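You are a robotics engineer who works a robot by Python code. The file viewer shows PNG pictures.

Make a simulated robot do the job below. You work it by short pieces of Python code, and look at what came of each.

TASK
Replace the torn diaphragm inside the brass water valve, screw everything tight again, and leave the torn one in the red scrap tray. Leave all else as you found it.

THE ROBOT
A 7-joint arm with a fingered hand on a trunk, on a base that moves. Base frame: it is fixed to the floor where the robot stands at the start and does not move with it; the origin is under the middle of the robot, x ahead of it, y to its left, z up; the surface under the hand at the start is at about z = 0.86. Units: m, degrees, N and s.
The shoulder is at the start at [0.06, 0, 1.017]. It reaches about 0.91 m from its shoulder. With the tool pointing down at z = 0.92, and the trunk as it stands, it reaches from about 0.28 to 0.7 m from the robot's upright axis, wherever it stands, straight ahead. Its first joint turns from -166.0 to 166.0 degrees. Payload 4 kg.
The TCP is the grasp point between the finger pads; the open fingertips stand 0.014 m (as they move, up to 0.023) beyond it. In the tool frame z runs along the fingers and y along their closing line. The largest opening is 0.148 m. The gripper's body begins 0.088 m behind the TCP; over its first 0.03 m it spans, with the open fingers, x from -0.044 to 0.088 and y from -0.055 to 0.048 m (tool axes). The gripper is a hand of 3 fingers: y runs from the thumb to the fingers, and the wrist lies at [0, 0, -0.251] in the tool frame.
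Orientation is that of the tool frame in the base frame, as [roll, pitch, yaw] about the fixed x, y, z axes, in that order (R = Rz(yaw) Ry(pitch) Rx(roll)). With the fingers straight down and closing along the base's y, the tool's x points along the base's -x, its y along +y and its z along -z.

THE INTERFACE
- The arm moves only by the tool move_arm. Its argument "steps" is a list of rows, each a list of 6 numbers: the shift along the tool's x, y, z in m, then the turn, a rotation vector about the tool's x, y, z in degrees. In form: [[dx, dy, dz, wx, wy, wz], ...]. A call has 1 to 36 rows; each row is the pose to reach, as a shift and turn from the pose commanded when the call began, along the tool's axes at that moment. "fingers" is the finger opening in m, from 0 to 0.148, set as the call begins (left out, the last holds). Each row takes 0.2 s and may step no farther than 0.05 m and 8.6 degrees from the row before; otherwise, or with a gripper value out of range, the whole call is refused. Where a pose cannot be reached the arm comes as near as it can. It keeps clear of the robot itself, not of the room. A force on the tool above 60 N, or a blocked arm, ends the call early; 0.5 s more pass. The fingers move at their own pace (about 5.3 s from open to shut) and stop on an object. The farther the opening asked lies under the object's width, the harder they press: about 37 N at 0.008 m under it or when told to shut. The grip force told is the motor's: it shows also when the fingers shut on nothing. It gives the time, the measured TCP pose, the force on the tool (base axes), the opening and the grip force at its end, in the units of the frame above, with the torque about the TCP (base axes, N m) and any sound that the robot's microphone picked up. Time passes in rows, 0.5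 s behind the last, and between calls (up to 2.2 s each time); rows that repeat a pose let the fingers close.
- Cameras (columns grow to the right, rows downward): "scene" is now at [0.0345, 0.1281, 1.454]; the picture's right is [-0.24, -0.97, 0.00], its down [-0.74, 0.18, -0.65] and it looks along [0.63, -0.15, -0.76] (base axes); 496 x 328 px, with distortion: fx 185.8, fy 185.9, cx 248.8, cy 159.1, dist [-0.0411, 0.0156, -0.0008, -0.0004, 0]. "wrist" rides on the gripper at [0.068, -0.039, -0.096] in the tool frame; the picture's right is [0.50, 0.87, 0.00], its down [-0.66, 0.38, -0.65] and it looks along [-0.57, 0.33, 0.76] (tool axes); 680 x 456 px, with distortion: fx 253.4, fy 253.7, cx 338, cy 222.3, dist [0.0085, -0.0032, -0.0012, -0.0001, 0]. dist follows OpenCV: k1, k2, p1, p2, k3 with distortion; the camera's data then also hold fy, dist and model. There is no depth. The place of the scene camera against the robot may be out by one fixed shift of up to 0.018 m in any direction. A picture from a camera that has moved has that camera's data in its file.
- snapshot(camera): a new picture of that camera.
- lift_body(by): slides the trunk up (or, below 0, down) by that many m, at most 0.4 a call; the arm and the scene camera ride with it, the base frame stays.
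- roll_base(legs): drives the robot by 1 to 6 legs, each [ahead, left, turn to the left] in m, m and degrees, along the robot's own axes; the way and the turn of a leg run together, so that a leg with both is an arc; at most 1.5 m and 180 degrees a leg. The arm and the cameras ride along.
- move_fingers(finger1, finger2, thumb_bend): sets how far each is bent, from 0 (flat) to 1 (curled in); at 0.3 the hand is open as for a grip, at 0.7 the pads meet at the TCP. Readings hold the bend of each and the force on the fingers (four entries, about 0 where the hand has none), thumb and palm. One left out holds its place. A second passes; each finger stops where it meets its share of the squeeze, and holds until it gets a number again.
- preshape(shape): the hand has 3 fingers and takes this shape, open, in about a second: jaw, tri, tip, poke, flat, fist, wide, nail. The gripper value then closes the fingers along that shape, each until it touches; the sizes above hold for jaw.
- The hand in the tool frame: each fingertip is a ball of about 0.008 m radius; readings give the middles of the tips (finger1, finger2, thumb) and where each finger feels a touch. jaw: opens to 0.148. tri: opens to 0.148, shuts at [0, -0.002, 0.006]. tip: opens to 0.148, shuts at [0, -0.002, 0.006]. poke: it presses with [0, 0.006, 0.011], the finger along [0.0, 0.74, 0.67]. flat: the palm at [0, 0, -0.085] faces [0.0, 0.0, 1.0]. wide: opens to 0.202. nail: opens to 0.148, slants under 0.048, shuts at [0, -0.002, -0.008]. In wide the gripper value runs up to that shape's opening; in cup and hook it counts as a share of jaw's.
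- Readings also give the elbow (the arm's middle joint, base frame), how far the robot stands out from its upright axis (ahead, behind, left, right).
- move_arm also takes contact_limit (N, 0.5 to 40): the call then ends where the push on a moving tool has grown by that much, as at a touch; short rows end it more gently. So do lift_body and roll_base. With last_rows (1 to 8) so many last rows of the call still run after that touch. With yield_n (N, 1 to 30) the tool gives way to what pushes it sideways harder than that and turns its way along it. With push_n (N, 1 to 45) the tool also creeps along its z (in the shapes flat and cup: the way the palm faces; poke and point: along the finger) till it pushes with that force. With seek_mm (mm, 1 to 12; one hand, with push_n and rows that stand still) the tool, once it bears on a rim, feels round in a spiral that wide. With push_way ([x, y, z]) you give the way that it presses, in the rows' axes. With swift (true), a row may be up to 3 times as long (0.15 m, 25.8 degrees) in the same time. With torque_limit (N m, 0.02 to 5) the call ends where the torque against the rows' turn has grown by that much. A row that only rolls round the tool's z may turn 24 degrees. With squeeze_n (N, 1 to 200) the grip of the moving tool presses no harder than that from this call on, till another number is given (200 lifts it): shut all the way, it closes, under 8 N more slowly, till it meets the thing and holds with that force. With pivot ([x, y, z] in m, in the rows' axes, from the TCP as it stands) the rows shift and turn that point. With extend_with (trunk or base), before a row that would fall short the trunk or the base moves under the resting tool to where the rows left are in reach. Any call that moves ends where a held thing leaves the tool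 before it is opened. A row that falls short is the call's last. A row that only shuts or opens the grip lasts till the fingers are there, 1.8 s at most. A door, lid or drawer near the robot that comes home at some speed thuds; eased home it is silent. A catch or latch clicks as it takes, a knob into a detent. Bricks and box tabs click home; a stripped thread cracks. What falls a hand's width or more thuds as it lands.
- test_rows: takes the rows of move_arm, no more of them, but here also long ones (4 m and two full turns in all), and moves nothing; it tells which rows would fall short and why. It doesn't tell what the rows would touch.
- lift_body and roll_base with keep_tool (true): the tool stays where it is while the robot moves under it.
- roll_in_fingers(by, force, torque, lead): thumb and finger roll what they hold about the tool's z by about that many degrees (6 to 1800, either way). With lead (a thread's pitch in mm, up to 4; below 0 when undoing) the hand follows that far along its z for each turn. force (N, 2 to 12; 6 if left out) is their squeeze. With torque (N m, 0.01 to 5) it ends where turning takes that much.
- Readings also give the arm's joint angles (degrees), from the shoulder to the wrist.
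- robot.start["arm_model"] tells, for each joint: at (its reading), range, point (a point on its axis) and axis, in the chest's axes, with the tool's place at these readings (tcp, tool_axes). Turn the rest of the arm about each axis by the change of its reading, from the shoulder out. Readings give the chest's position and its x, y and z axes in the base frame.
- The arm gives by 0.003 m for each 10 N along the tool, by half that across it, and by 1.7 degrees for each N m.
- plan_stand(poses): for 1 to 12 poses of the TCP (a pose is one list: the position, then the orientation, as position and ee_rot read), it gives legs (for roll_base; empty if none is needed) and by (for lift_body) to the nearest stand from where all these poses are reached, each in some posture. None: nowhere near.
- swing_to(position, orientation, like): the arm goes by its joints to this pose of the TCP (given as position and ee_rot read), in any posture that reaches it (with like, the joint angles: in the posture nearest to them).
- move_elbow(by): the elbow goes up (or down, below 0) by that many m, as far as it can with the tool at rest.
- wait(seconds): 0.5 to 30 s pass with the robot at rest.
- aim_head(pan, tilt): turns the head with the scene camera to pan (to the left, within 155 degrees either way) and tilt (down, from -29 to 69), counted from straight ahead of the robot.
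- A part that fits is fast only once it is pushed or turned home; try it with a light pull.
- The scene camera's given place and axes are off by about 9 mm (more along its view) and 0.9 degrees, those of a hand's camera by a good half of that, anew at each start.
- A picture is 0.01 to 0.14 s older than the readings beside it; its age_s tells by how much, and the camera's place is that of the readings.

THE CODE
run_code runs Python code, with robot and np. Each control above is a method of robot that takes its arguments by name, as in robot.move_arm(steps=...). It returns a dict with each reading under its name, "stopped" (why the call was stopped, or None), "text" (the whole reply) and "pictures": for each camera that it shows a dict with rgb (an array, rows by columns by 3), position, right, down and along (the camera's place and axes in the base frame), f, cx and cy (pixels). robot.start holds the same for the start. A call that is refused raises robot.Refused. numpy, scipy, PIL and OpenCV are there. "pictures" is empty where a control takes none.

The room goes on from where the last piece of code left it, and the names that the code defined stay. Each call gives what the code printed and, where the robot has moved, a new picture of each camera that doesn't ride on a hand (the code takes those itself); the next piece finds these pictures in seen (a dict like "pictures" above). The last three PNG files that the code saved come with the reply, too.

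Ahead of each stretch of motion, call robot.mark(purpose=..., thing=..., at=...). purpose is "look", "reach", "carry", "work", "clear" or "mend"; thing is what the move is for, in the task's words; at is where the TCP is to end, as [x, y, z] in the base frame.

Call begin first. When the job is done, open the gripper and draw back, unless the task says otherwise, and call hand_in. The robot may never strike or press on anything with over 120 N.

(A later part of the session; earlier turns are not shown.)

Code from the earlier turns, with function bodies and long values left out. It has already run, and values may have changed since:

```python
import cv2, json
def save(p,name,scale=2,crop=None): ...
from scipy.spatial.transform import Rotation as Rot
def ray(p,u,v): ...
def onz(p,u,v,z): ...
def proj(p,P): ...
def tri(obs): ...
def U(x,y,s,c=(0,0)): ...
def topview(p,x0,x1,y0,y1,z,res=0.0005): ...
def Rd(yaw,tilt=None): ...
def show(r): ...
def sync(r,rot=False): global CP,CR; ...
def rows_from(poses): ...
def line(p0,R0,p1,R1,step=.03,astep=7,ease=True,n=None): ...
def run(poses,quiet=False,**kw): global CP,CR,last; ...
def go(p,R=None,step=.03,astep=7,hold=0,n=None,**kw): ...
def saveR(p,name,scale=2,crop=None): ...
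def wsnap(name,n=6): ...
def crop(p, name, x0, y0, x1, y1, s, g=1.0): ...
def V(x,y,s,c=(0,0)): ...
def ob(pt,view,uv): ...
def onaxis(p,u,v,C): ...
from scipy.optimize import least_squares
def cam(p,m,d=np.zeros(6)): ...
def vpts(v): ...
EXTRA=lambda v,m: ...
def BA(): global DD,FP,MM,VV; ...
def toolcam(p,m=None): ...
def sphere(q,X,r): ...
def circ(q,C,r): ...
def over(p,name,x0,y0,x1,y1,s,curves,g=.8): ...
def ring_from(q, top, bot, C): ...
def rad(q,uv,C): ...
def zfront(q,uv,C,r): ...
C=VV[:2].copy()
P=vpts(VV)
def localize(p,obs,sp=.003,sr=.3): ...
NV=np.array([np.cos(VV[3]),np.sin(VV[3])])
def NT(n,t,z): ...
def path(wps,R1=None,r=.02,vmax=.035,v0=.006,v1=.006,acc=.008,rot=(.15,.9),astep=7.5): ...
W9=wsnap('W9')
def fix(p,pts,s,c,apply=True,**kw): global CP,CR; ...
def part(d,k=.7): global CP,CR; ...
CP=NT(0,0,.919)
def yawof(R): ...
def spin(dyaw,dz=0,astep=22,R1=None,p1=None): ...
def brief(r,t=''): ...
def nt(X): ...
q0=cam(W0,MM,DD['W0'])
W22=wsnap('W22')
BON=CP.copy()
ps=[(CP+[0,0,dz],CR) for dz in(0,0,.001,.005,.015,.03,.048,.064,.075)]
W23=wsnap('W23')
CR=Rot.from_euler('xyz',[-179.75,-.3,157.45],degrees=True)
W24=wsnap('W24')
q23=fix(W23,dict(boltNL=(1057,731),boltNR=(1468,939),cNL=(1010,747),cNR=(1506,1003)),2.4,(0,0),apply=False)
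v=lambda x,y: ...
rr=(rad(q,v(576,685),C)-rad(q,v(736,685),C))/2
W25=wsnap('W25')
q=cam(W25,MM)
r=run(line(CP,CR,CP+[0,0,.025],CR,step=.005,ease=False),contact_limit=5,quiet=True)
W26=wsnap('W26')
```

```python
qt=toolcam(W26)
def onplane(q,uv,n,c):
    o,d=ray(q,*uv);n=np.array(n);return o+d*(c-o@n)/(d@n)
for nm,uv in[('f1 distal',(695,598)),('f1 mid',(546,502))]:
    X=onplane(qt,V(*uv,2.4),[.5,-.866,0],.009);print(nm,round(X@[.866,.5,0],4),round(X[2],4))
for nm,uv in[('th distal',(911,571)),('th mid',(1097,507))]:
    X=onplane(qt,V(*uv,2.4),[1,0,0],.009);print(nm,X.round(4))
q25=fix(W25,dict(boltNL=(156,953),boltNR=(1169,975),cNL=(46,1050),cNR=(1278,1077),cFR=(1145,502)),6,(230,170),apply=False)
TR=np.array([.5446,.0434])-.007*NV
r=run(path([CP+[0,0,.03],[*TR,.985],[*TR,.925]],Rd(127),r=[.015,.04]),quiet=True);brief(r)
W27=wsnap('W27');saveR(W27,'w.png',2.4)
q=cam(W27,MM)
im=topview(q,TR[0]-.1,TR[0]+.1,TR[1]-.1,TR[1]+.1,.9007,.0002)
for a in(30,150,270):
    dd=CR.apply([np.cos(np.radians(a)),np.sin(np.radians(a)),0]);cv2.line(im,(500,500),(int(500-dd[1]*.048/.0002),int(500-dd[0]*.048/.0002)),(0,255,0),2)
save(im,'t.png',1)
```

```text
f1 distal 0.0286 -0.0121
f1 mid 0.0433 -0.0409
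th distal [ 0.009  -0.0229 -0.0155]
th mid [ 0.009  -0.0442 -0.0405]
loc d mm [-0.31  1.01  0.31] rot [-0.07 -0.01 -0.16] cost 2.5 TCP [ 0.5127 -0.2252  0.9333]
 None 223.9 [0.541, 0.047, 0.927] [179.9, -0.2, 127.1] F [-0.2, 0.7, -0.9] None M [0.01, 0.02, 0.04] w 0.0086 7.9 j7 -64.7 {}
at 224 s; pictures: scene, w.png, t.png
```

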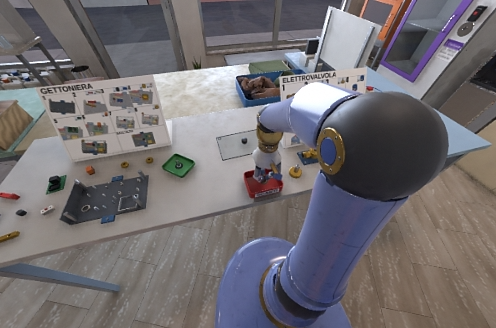

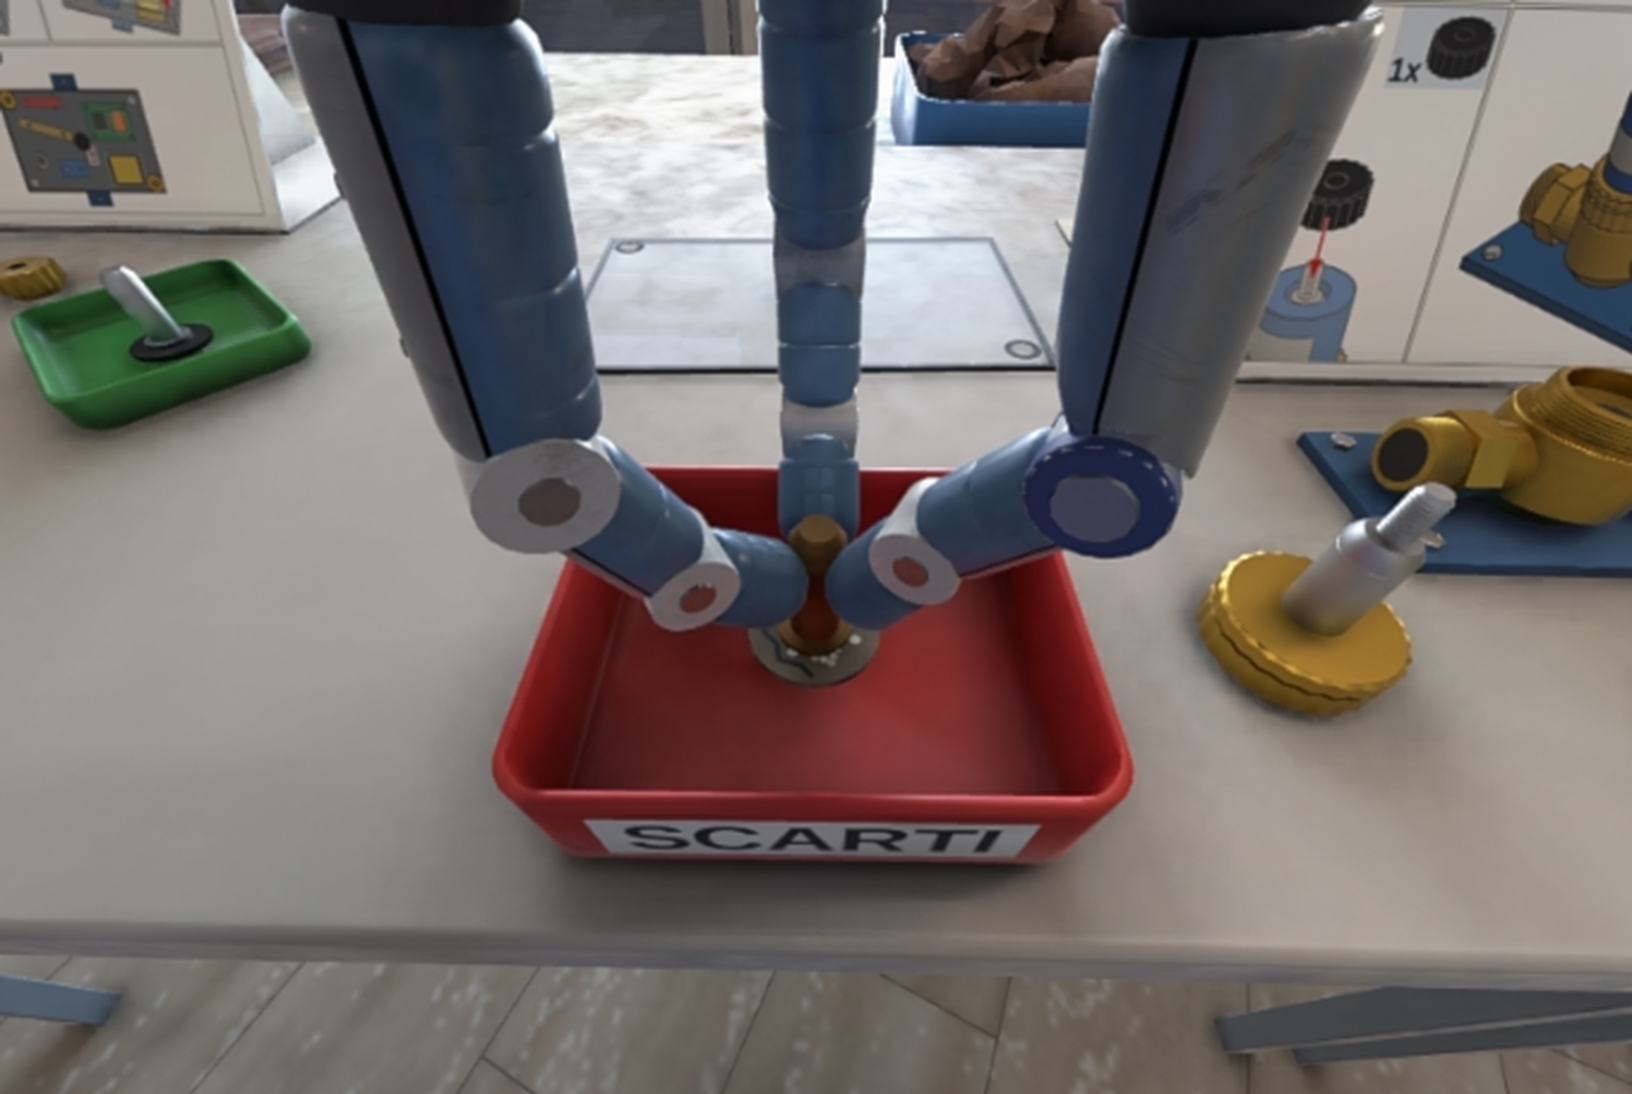

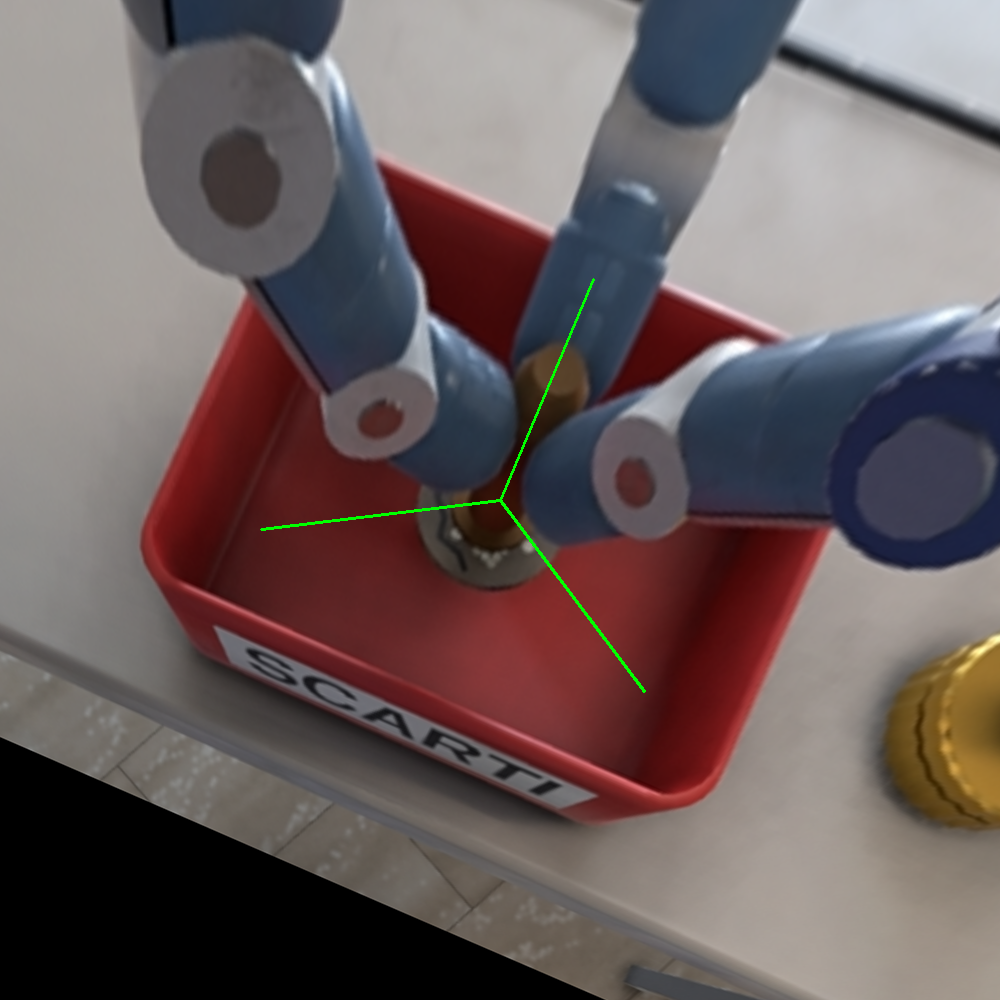

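```python
q27=cam(W27,MM);q9=cam(W9,MM,W9['d'])
print('new top',tri([(q27,*V(116,271,2.4)),(q9,*V(596,19,2.4))]),onz(q27,*V(171,340,2.4),.866),onz(q0,*U(738,652,2),.866))
r=run(line(CP,CR,[*TR,.904],CR,step=.005,ease=False)+line([*TR,.904],CR,[*TR,.888],CR,step=.002,ease=False),contact_limit=2.5,quiet=True);brief(r)
W28=wsnap('W28');crop(W28,'a.png',200,150,480,350,4,.8)
```

```text
new top (array([0.8337, 0.2533, 0.8961]), [0.0011, 0.0011]) [0.82521564 0.25104657 0.866     ] [0.83203755 0.25562159 0.866     ]
time_s: 227.0
position: [0.5408, 0.0468, 0.8968]
ee_rot: [179.9, -0.1, 127.1]
ft_force: [-0.2, 0.9, 0.6]
moment: [-0.02, 0.01, 0.01]
grip_width: 0.0082
grip_force: 6.1
shape: tip
bend: [0.68, 0.68, 0.68]
finger forces: [4.8, 6.2, 0.0, 0.0, 6.9, 0.0]
fingertips: [[0.0103, 0.0057, 0.0045], [-0.0114, 0.0057, 0.0051], [-0.0005, -0.0108, 0.0057]]
touch: [[0.0049, 0.0043, 0.0053], [-0.0061, 0.0041, 0.0059], [0.0006, -0.005, 0.0066]]
joint angles: [27.5, 9.2, 24.0, 125.5, -4.9, 46.3, -62.6]
elbow: [0.3075, 0.1626, 1.3445]
joints allow a turn about the tool's z of: [240.0, -170.0]
trunk travel left (down, up): [-0.453, 0.137]
robot x, y, heading: [0.1845, 0.2477, -25.1]
stands out: [0.459, 0.345, 0.322, 0.321]
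chest position: [0.1894, 0.2443, 1.0188]
chest axes: [[0.9053, -0.4248, 0.0], [0.4248, 0.9053, -0.0001], [0.0, 0.0001, 1.0]]
head pan, tilt: [-13.7, 49.7]
stopped in row 13: the force on the tool changed by as much as was asked; the commanded pose now lies on the row's line, as far along as the tool got
 stopped in row 13: the force on the tool changed by as much as was asked; the commanded pose now lies on the row's line, as far along as the tool got 227.0 [0.5408, 0.0468, 0.8968] [179.9, -0.1, 127.1] F [-0.2, 0.9, 0.6] None M [-0.02, 0.01, 0.01] w 0.0082 6.1 j7 -62.6 {}
at 227 s; pictures: scene, a.png
```

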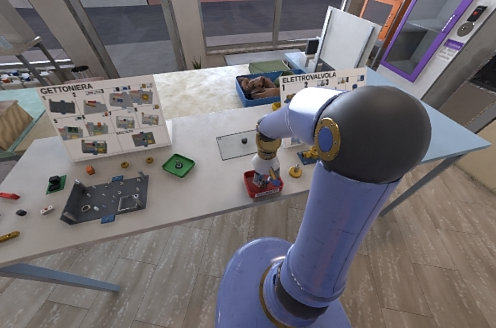

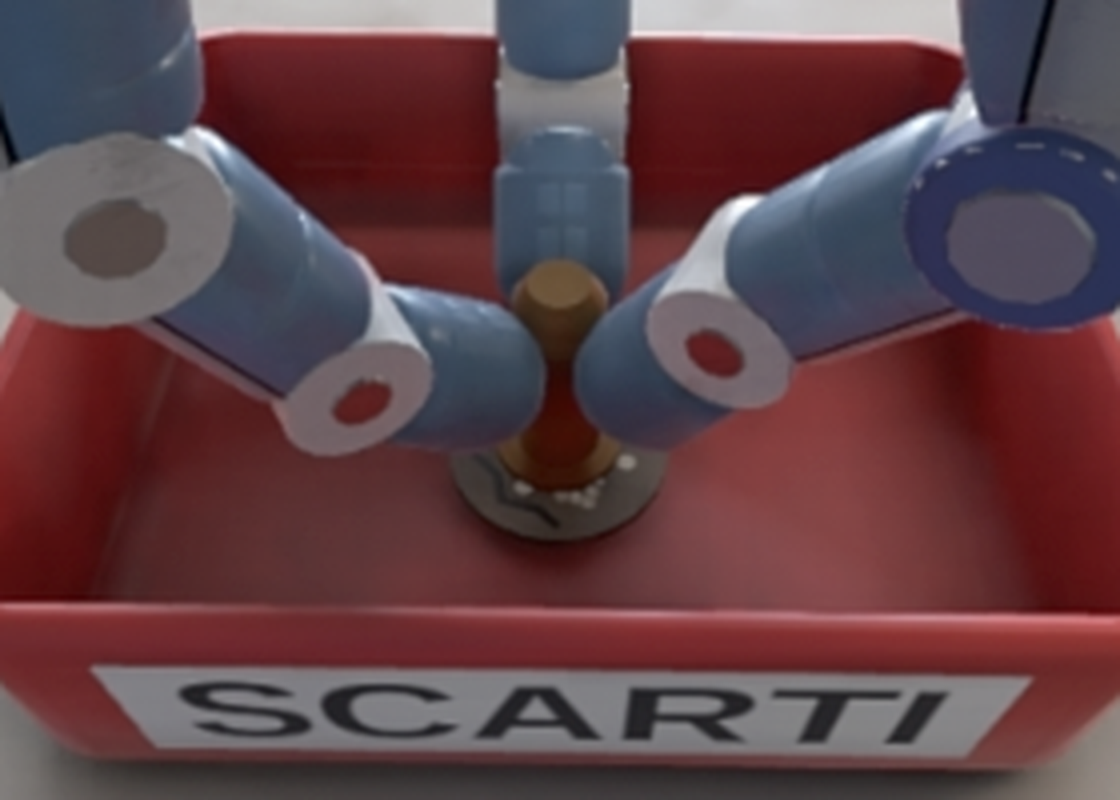

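```python
CP[2]=.896
robot.mark(purpose='clear',thing='torn diaphragm',at=(CP+[0,0,.03]).tolist())
r=run([(CP+[0,0,dz],CR) for dz in(0,0,.001,.005,.015,.03)],fingers=.028,quiet=True);brief(r)
W29=wsnap('W29');saveR(W29,'a.png',2.4)
G=np.array([.831,.2525])
robot.mark(purpose='reach',thing='new diaphragm in the green tray',at=[*G,.896])
ps=path([[CP[0]+.005,CP[1]+.004,.965],[*G,.965],[*G,.928]],Rd(140),r=[.02,.035],vmax=.045)
t=robot.test_rows(steps=rows_from(ps));print(t['text'])
```

```text
None 229.6 [0.5422, 0.0459, 0.9266] [179.7, 0.0, 127.0] F [0.0, 0.7, 0.1] None M [-0.01, 0.03, -0.01] w 0.027 0.1 j7 -64.4 {}
every row is in reach
fingertips at the last pose, as now bent (base frame): [[0.827, 0.273, 0.923], [0.856, 0.248, 0.923], [0.82, 0.235, 0.923]]
at 230 s; pictures: scene, a.png
```

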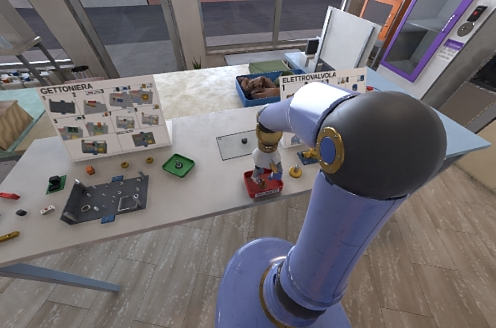

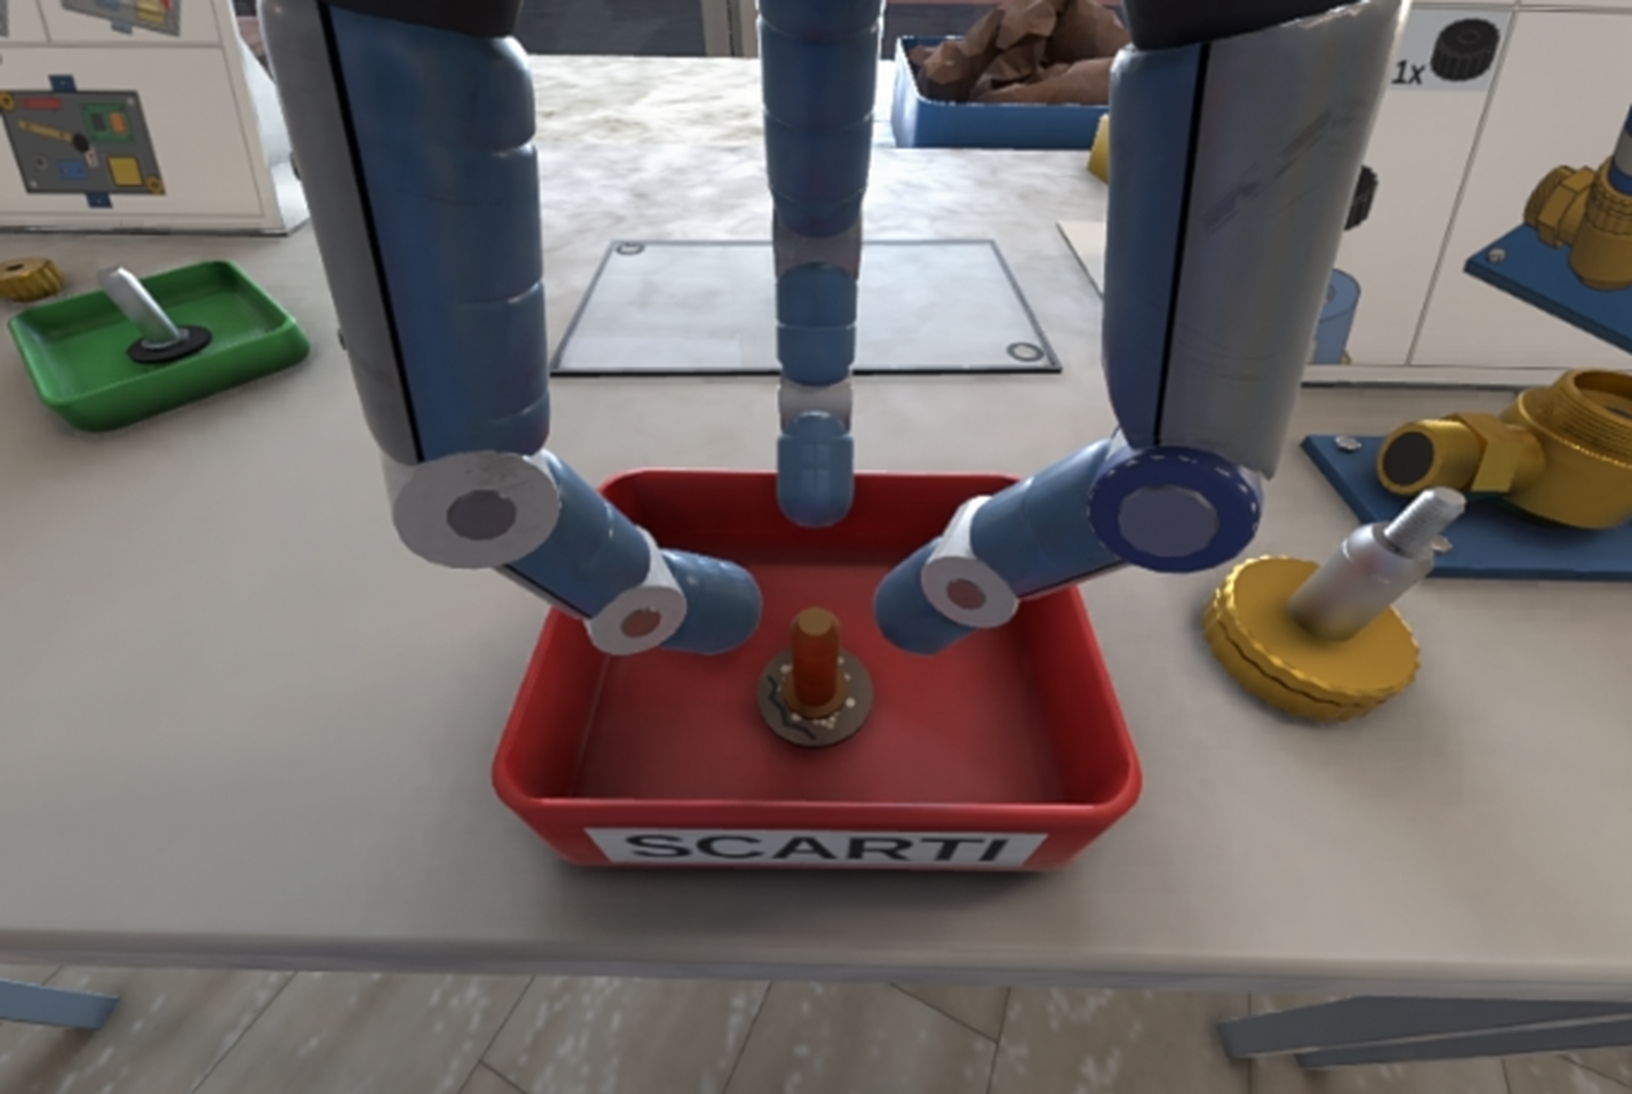

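```python
r=run(ps,quiet=True);brief(r)
W30=wsnap('W30');saveR(W30,'a.png',2.4);q=cam(W30,MM)
over(W30,'b.png',270,210,410,340,9,[proj(q,[*G,.8985]),circ(q,[*G,.867],.015)])
```

```text
None 233.0 [0.8355, 0.2514, 0.9275] [179.9, 0.0, 139.9] F [0.8, 0.9, 0.0] None M [-0.02, 0.02, -0.02] w 0.027 0.0 j7 -35.8 {}
at 233 s; pictures: scene, a.png, b.png
```

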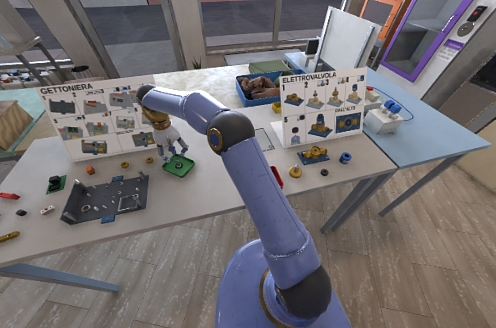

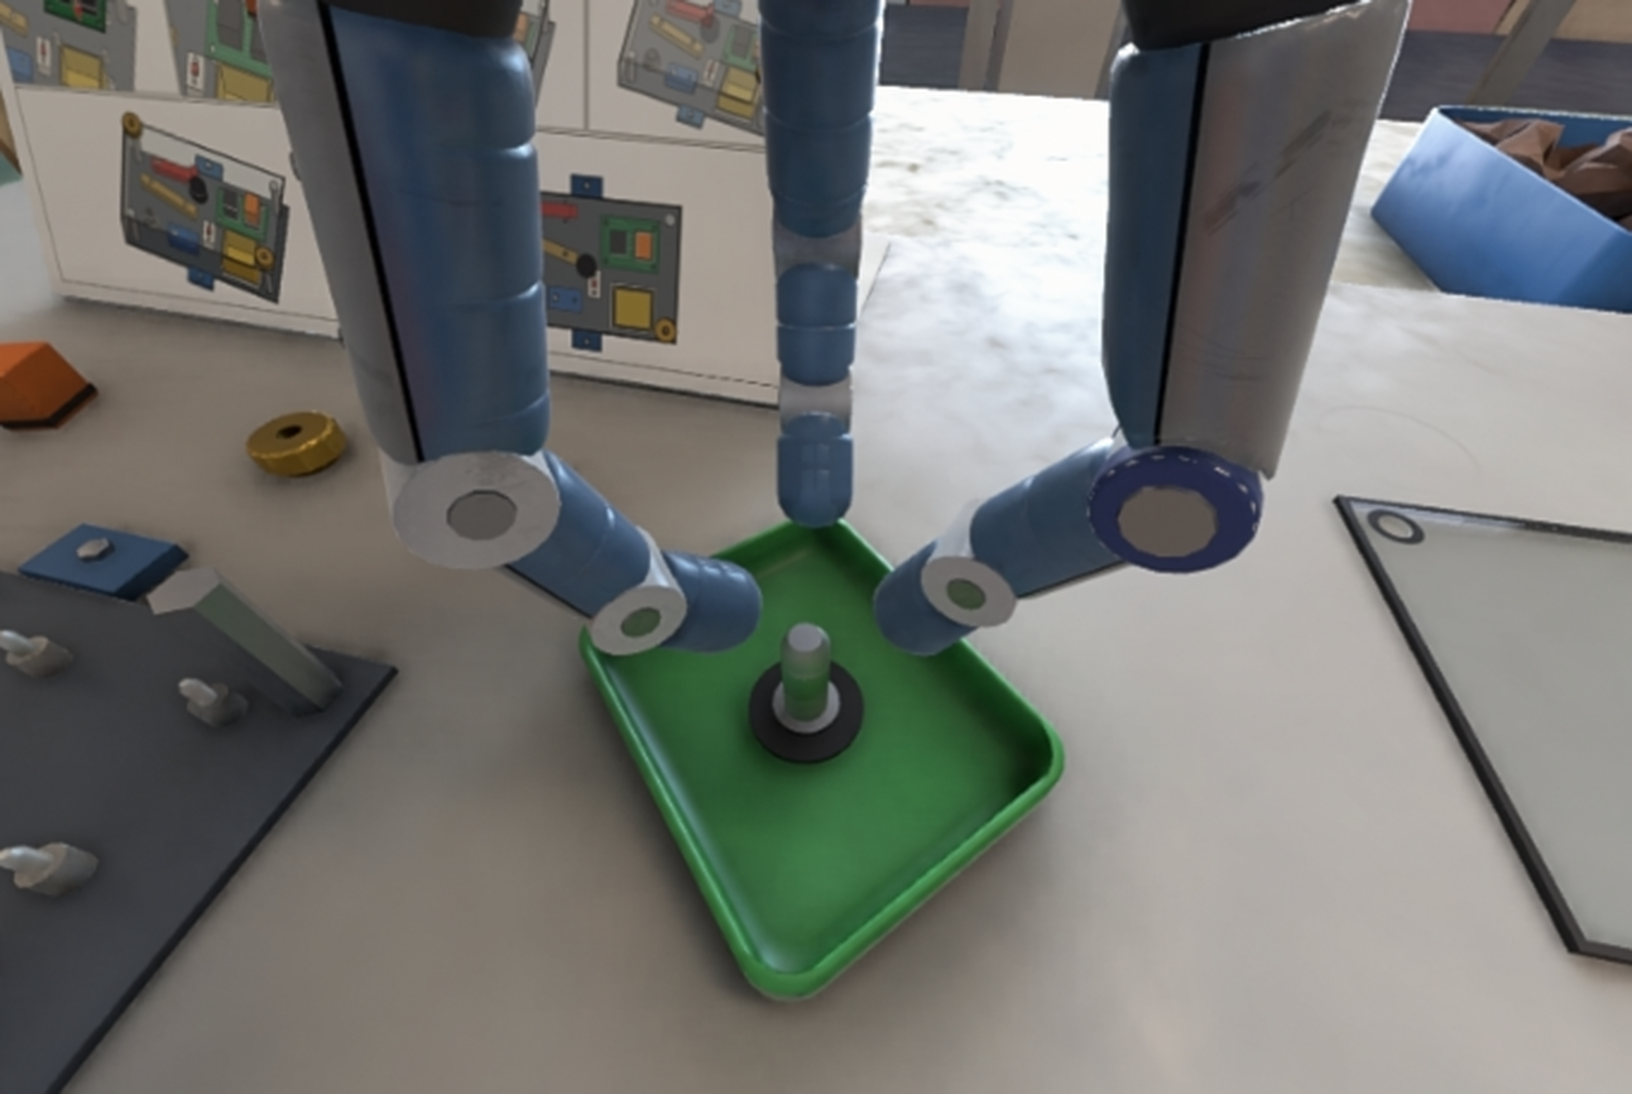

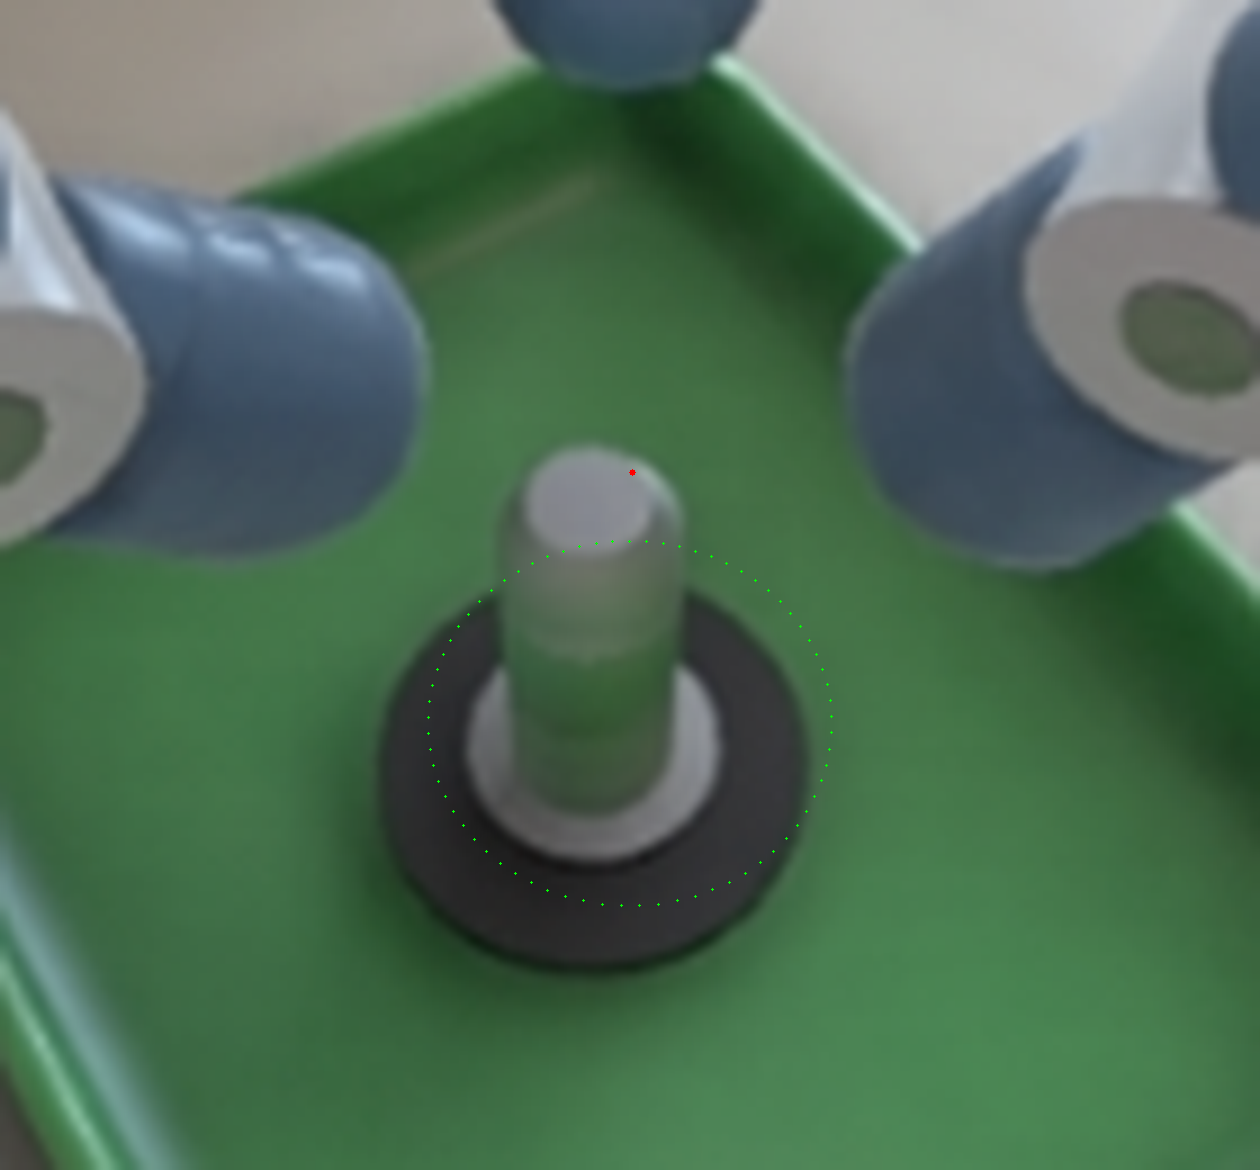

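```python
v=lambda x,y:V(x,y,9,(270,210))
a=onz(q,*v(587,501),.8985);b=(onz(q,*v(378,775),.866)+onz(q,*v(809,775),.866))/2;c_=onz(q,*v(594,963),.866);print(a,b,c_,np.linalg.norm(onz(q,*v(378,775),.866)-b),np.linalg.norm(c_-b))
q29=cam(W29,MM);print('ref',onz(q29,*V(815,623,2.4),.8985)-W29['CP'])
G=(a[:2]+b[:2])/2
r=go([*G,.895],step=.012,fingers=.022,quiet=True);brief(r)
W31=wsnap('W31');q=cam(W31,MM)
over(W31,'a.png',270,180,410,310,8,[proj(q,[*G,.8985]),circ(q,[*G,.866],.0157)])
```

```text
[0.82932015 0.25567597 0.8985    ] [0.8269868  0.25590564 0.866     ] [0.81301453 0.25826023 0.866     ] 0.015840335383661655 0.01416927978729123
ref [ 0.00055301  0.0000409  -0.0275    ]
 None 234.4 [0.8315, 0.2556, 0.8955] [179.9, 0.0, 139.9] F [0.0, 0.4, 0.5] None M [-0.01, 0.01, 0.0] w 0.0211 0.1 j7 -34.7 {}
at 234 s; pictures: scene, a.png
```

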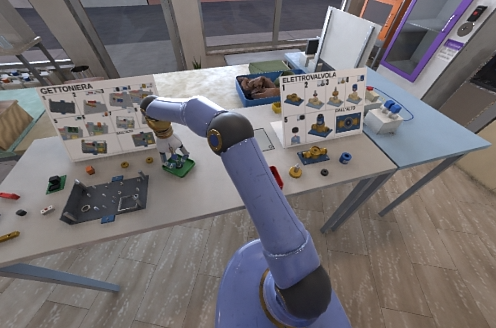

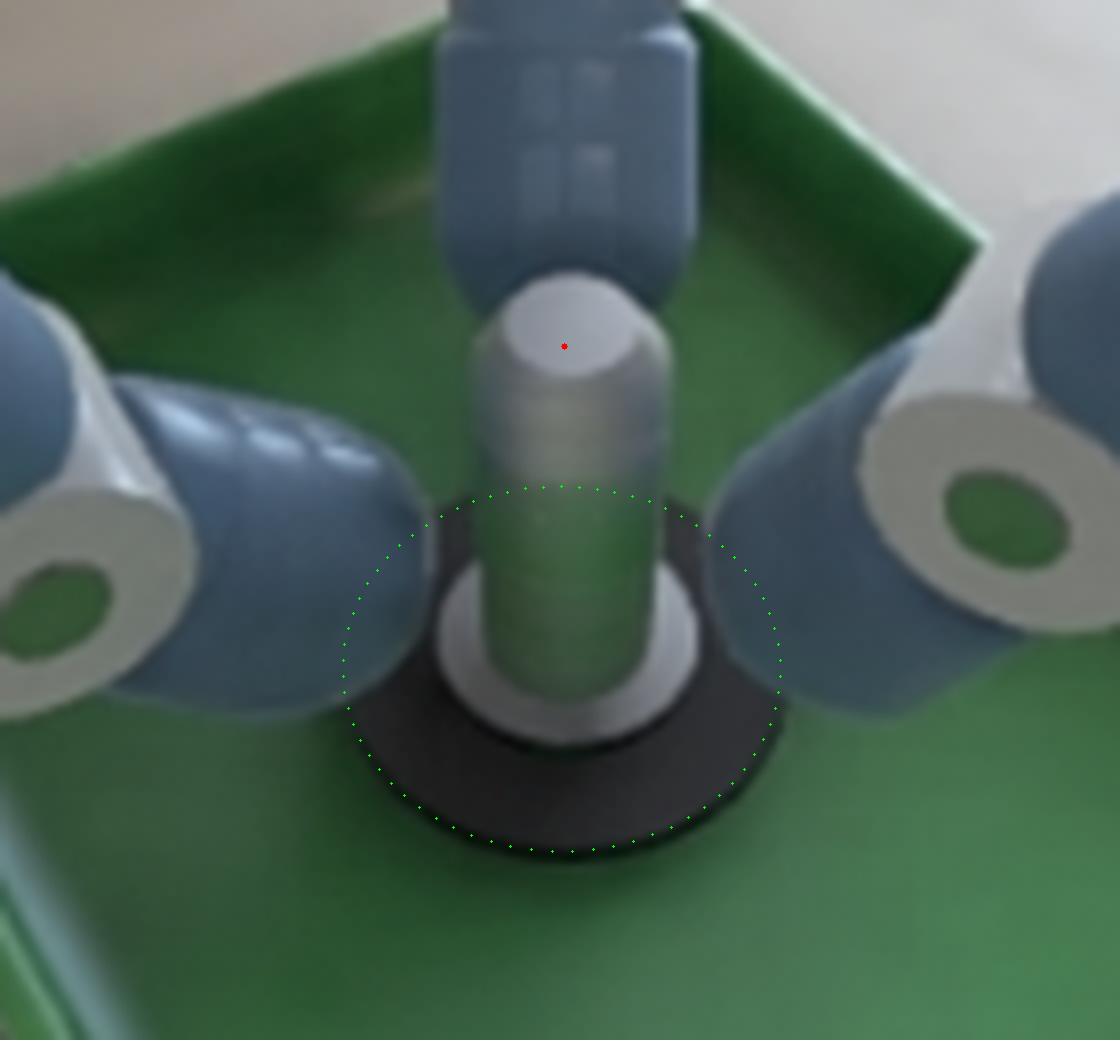

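```python
r=go(CP,fingers=0,squeeze_n=8,hold=1,quiet=True);brief(r);print(r['fingertips'],r['finger forces'])
W32=wsnap('W32');crop(W32,'a.png',270,180,410,310,8,.8)
if r['grip_width']>.005 and r['grip_force']>3:
    robot.mark(purpose='carry',thing='new diaphragm',at=NT(0,0,.932).tolist())
    r=run(path([[*G,.975],NT(0,0,.99),NT(0,0,.95)],Rd(127),r=[.035,.03],vmax=.045),quiet=True);brief(r)
    W33=wsnap('W33');q=cam(W33,MM)
    over(W33,'b.png',230,170,450,380,6,[proj(q,X) for X in P.values()])
```

```text
None 235.8 [0.8315, 0.2556, 0.8959] [179.9, 0.0, 139.9] F [-1.1, 0.7, 1.1] [-0.15, -0.09, 0.48] M [-0.04, 0.02, 0.01] w 0.0062 5.8 j7 -34.7 {}
[[0.0103, 0.0065, 0.0075], [-0.0089, 0.0063, 0.0063], [0.0003, -0.0122, 0.0059]] [6.4, 4.1, 0.1, 0.1, 6.5, 0.0]
 None 240.5 [0.5155, -0.2253, 0.9487] [179.9, -0.3, 126.8] F [0.8, 0.5, 0.3] None M [-0.04, -0.01, -0.02] w 0.0062 5.5 j7 -88.2 {}
at 240 s; pictures: scene, a.png, b.png
```

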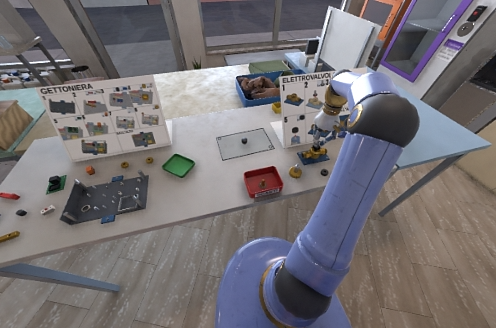

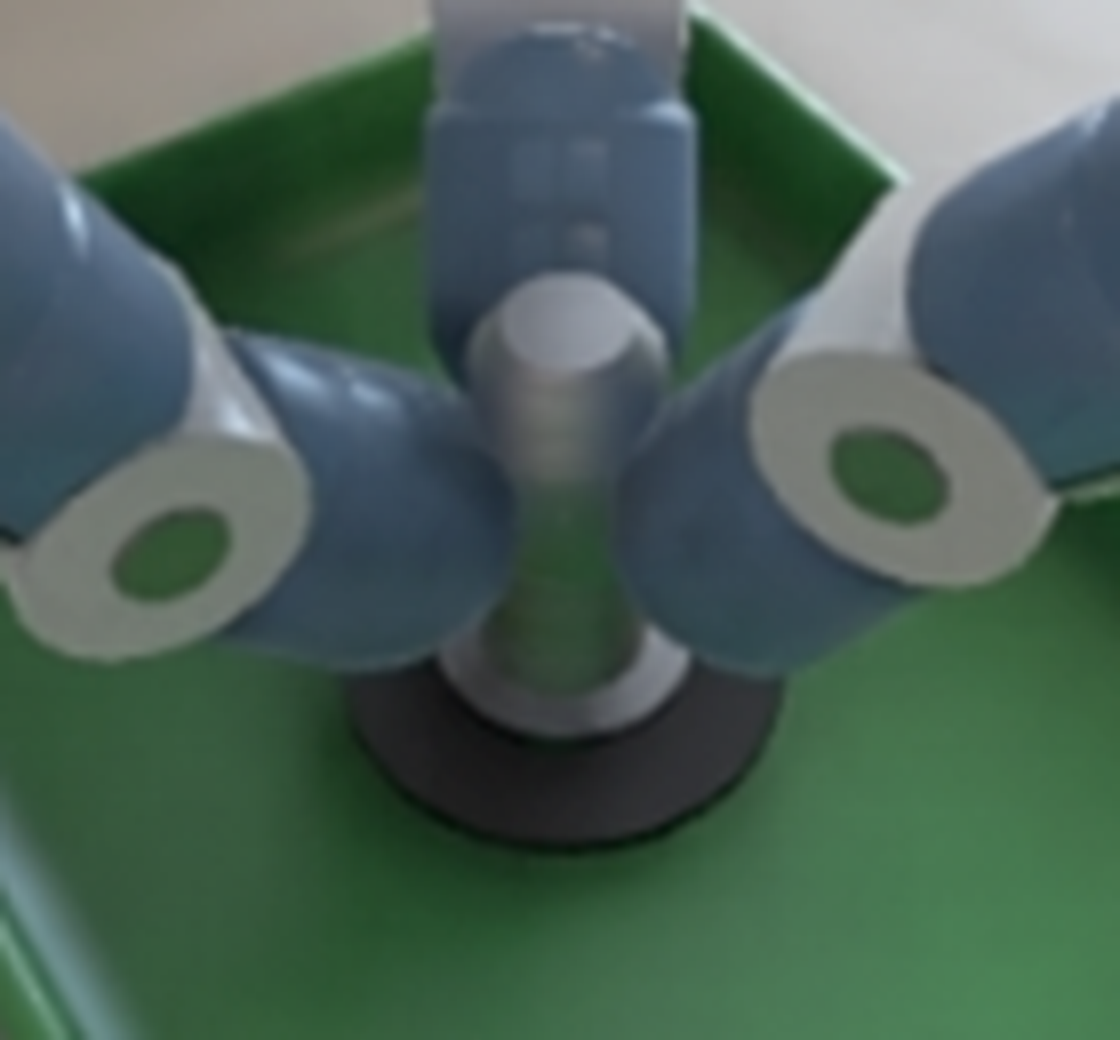

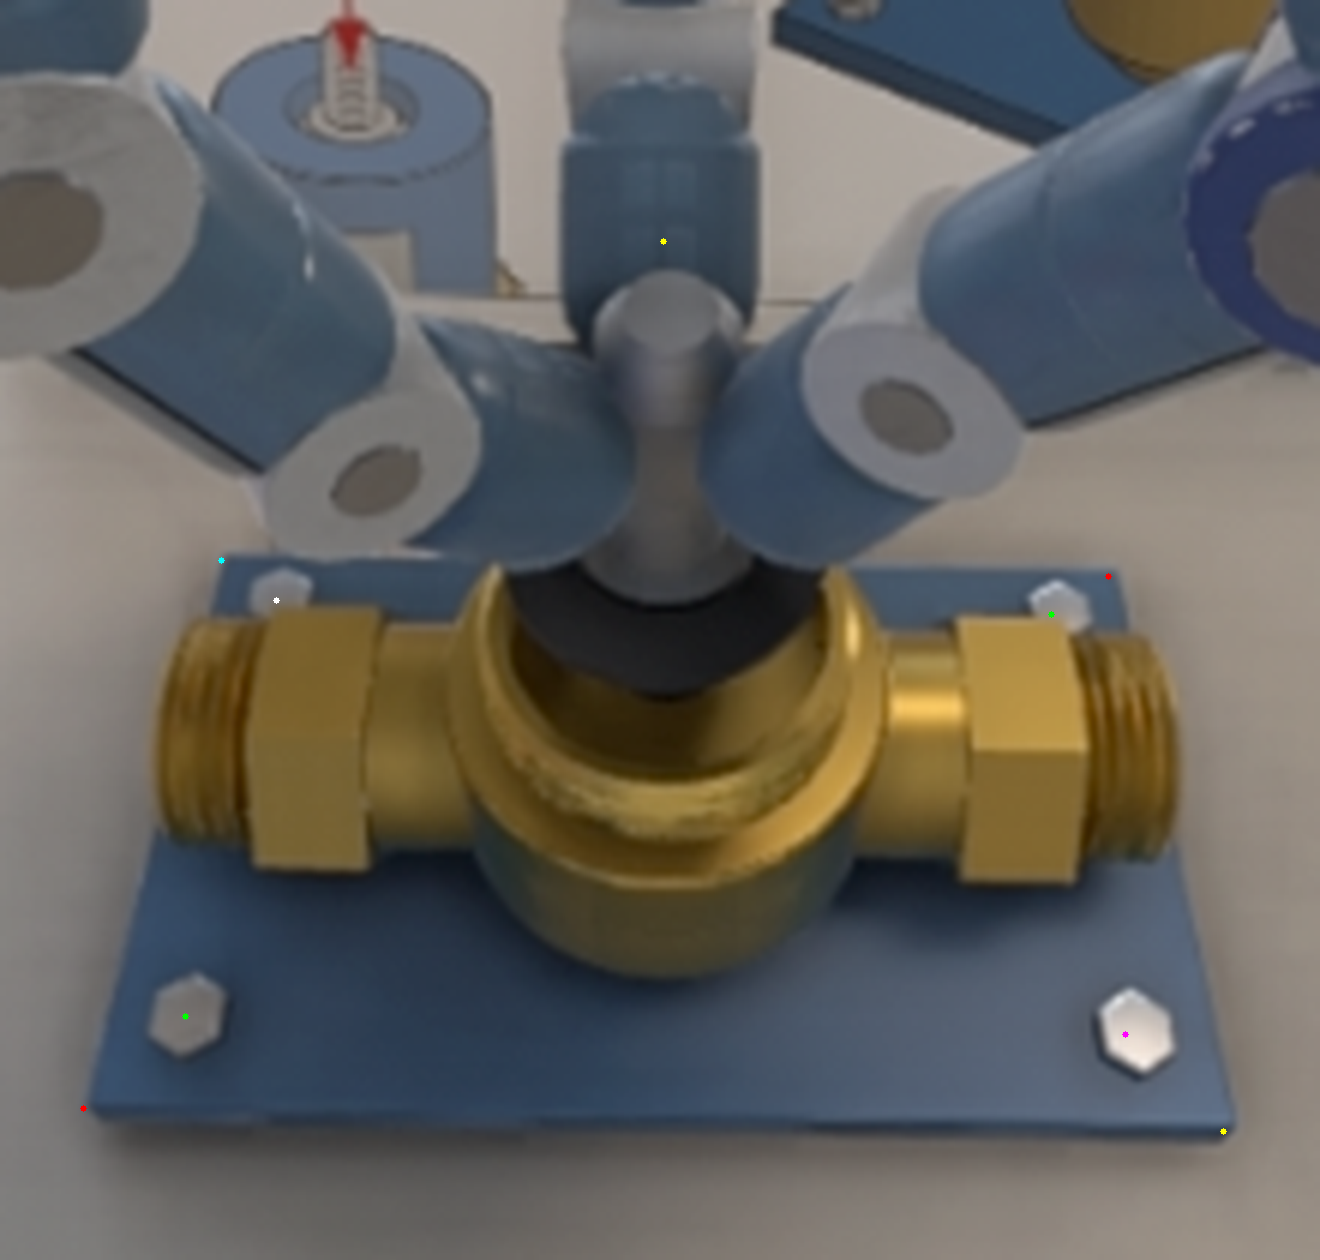

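```python
q=q33=fix(W33,dict(boltNL=(189,1013),boltNR=(1137,1030),boltFL=(281,594),boltFR=(1060,606),cNL=(86,1106),cNR=(1237,1127),cFL=(222,553),cFR=(1116,569)),6,(230,170),apply=False)
def strip(ps,name,box,s,g=.6):
    x0,y0,x1,y1=box
    im=np.concatenate([np.rot90(p['rgb'],2)[y0:y1,x0:x1] for p in ps],1);save(255*(im/255.)**g,name,s)
strip([W31,W33,W26],'a.png',(305,208,375,308),8)
```

```text
loc d mm [ 0.63  0.77 -1.81] rot [0.09 0.04 0.12] cost 4.9 TCP [ 0.5136 -0.2254  0.9482]
at 240 s; pictures: a.png
```

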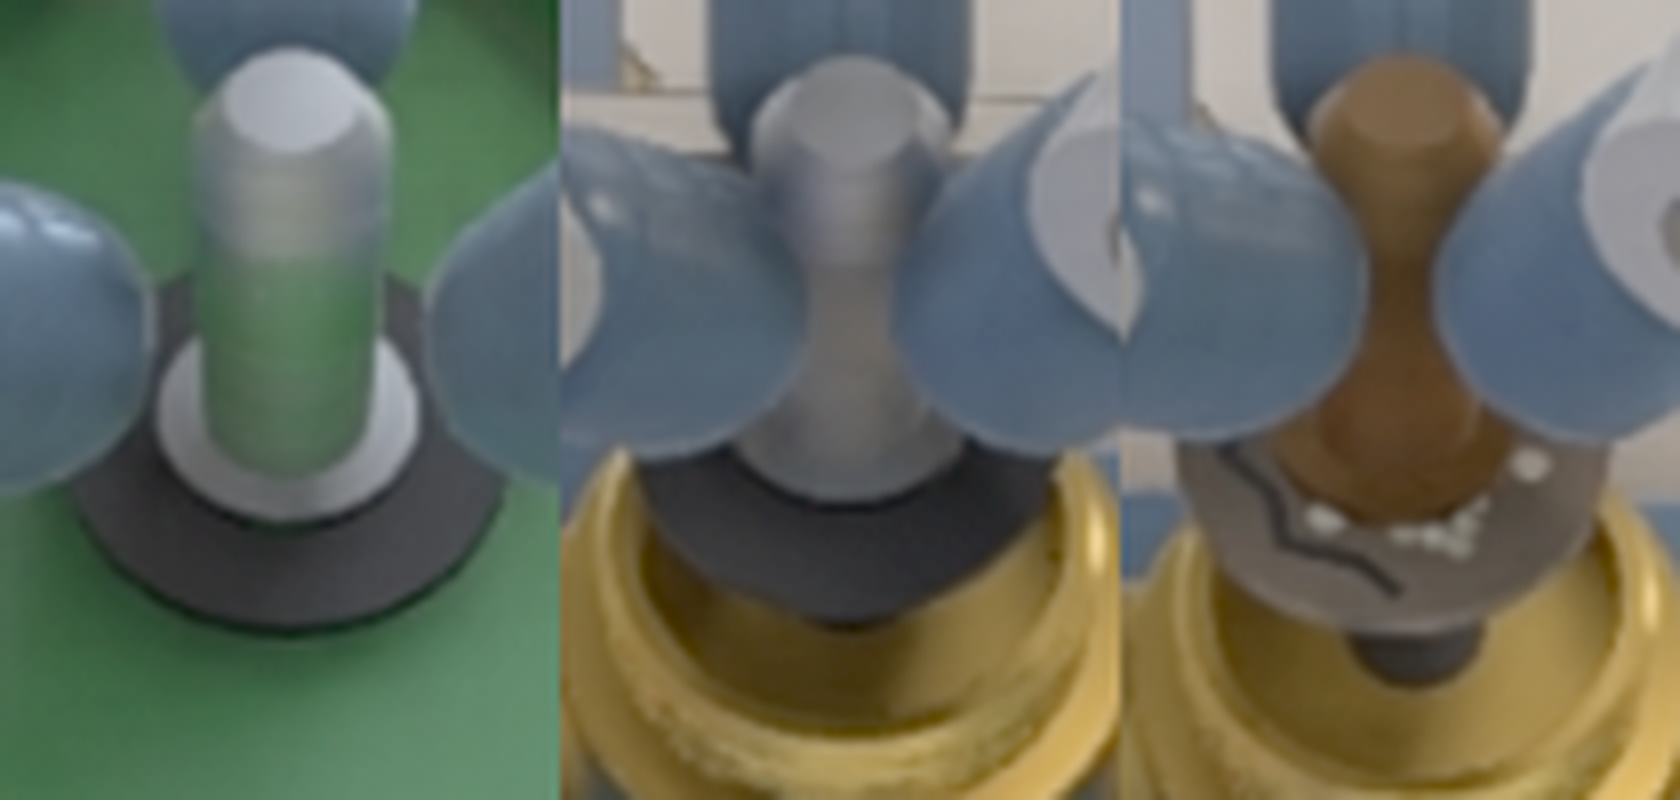

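```python
def Vs(x,y,i): return V(x-560*i,y,8,(305,208))
qt=toolcam(W33)
def cres(q,uv,Cc,ax,r_):
    X=onplane(q,uv,ax,Cc@ax);return np.linalg.norm(X-Cc)-r_
E31=dict(top=[(290,48),(290,152),(224,100),(358,100)],wash=[(287,521),(156,410),(420,410),(200,492),(378,490)],disc=[(285,627),(70,482),(502,490),(150,585),(430,580),(175,285),(400,283)])
E33=dict(top=[(852,57),(852,161),(788,112),(916,112)],wash=[(848,502),(735,447),(961,447),(790,487),(908,487)],disc=[(637,462),(1057,470),(690,550),(1000,555),(760,593),(925,598)])
E26=dict(top=[(1405,55),(1405,155),(1342,105),(1468,105)],wash=[(1395,524),(1275,455),(1512,455)],disc=[(1395,632),(1178,450),(1612,450),(1240,577),(1550,577)])
# part's shape from the upright picture, disc radius 0.0156
def f(x):
    p=x[:3];ax=np.array([0,0,1.]);L={'top':(x[3],x[4]),'wash':(x[5],x[6]),'disc':(0,.0156)}
    return [cres(qt,Vs(*e,0),p-ax*L[k][0],ax,L[k][1])/.0002 for k in E31 for e in E31[k]]+[(p[2]-.029)/.001]
s=least_squares(f,[0,0,.029,.032,.004,.002,.009],x_scale=.001);print('upright',s.x.round(4),round(2*s.cost,1));SH={'top':tuple(s.x[3:5]),'wash':tuple(s.x[5:7]),'disc':(0,.0156)};zd=s.x[2]
def fitpart(E,conv,SH,z0,sz=.0005,q=qt):
    def f(x):
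        p=x[:3];ax=np.array([x[3],x[4],1.]);ax/=np.linalg.norm(ax)
        return [cres(q,conv(*e),p-ax*SH[k][0],ax,SH[k][1])/.0002 for k in E for e in E[k]]+[(p[2]-z0)/sz]
    s=least_squares(f,[0,0,z0,0,0],x_scale=.001);x=s.x
    print('ref point',(x[:3]*1e3).round(2),'tilt deg',np.degrees(x[3:]).round(1),'at grip',((x[:2]-x[3:]*(x[2]-.006))*1e3).round(2),'cost',round(2*s.cost,1));return x
x33=fitpart(E33,lambda x,y:Vs(x,y,1),SH,zd);x26=fitpart(E26,lambda x,y:Vs(x,y,2),SH,zd)
```

```text
upright [ 0.0005 -0.0008  0.0275  0.0339  0.0041  0.0027  0.0092] 7.7
ref point [-1.3   0.21 27.61] tilt deg [-3.7  2.1] at grip [ 0.11 -0.6 ] cost 11.8
ref point [ 1.05 -0.   27.87] tilt deg [0.5 0.8] at grip [ 0.85 -0.31] cost 14.5
at 240 s; pictures: none, as the robot has not moved
```

```python
def upright(ax_tool,R0):
    a=R0.apply(ax_tool/np.linalg.norm(ax_tool));w=np.cross(a,[0,0,-1.]);return Rot.from_rotvec(w/np.linalg.norm(w)*np.arcsin(np.linalg.norm(w)))*R0
part(W33['d'],.9)
Rn=upright(np.array([x33[3],x33[4],1]),Rd(127))
r=go(NT(0,0,.9125)-Rn.apply(x33[:3]),Rn,n=4,quiet=True);brief(r)
W34=wsnap('W34');q=cam(W34,MM)
over(W34,'b.png',230,170,450,380,6,[proj(q,X) for X in P.values()])
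strip([W34,W25],'a.png',(295,208,385,318),8)
```

```text
None 241.6 [0.5166, -0.2266, 0.9429] [-178.2, -3.7, 126.8] F [0.5, -0.4, 0.6] None M [-0.01, -0.02, 0.02] w 0.0062 5.6 j7 -85.8 {}
at 242 s; pictures: scene, b.png, a.png
```

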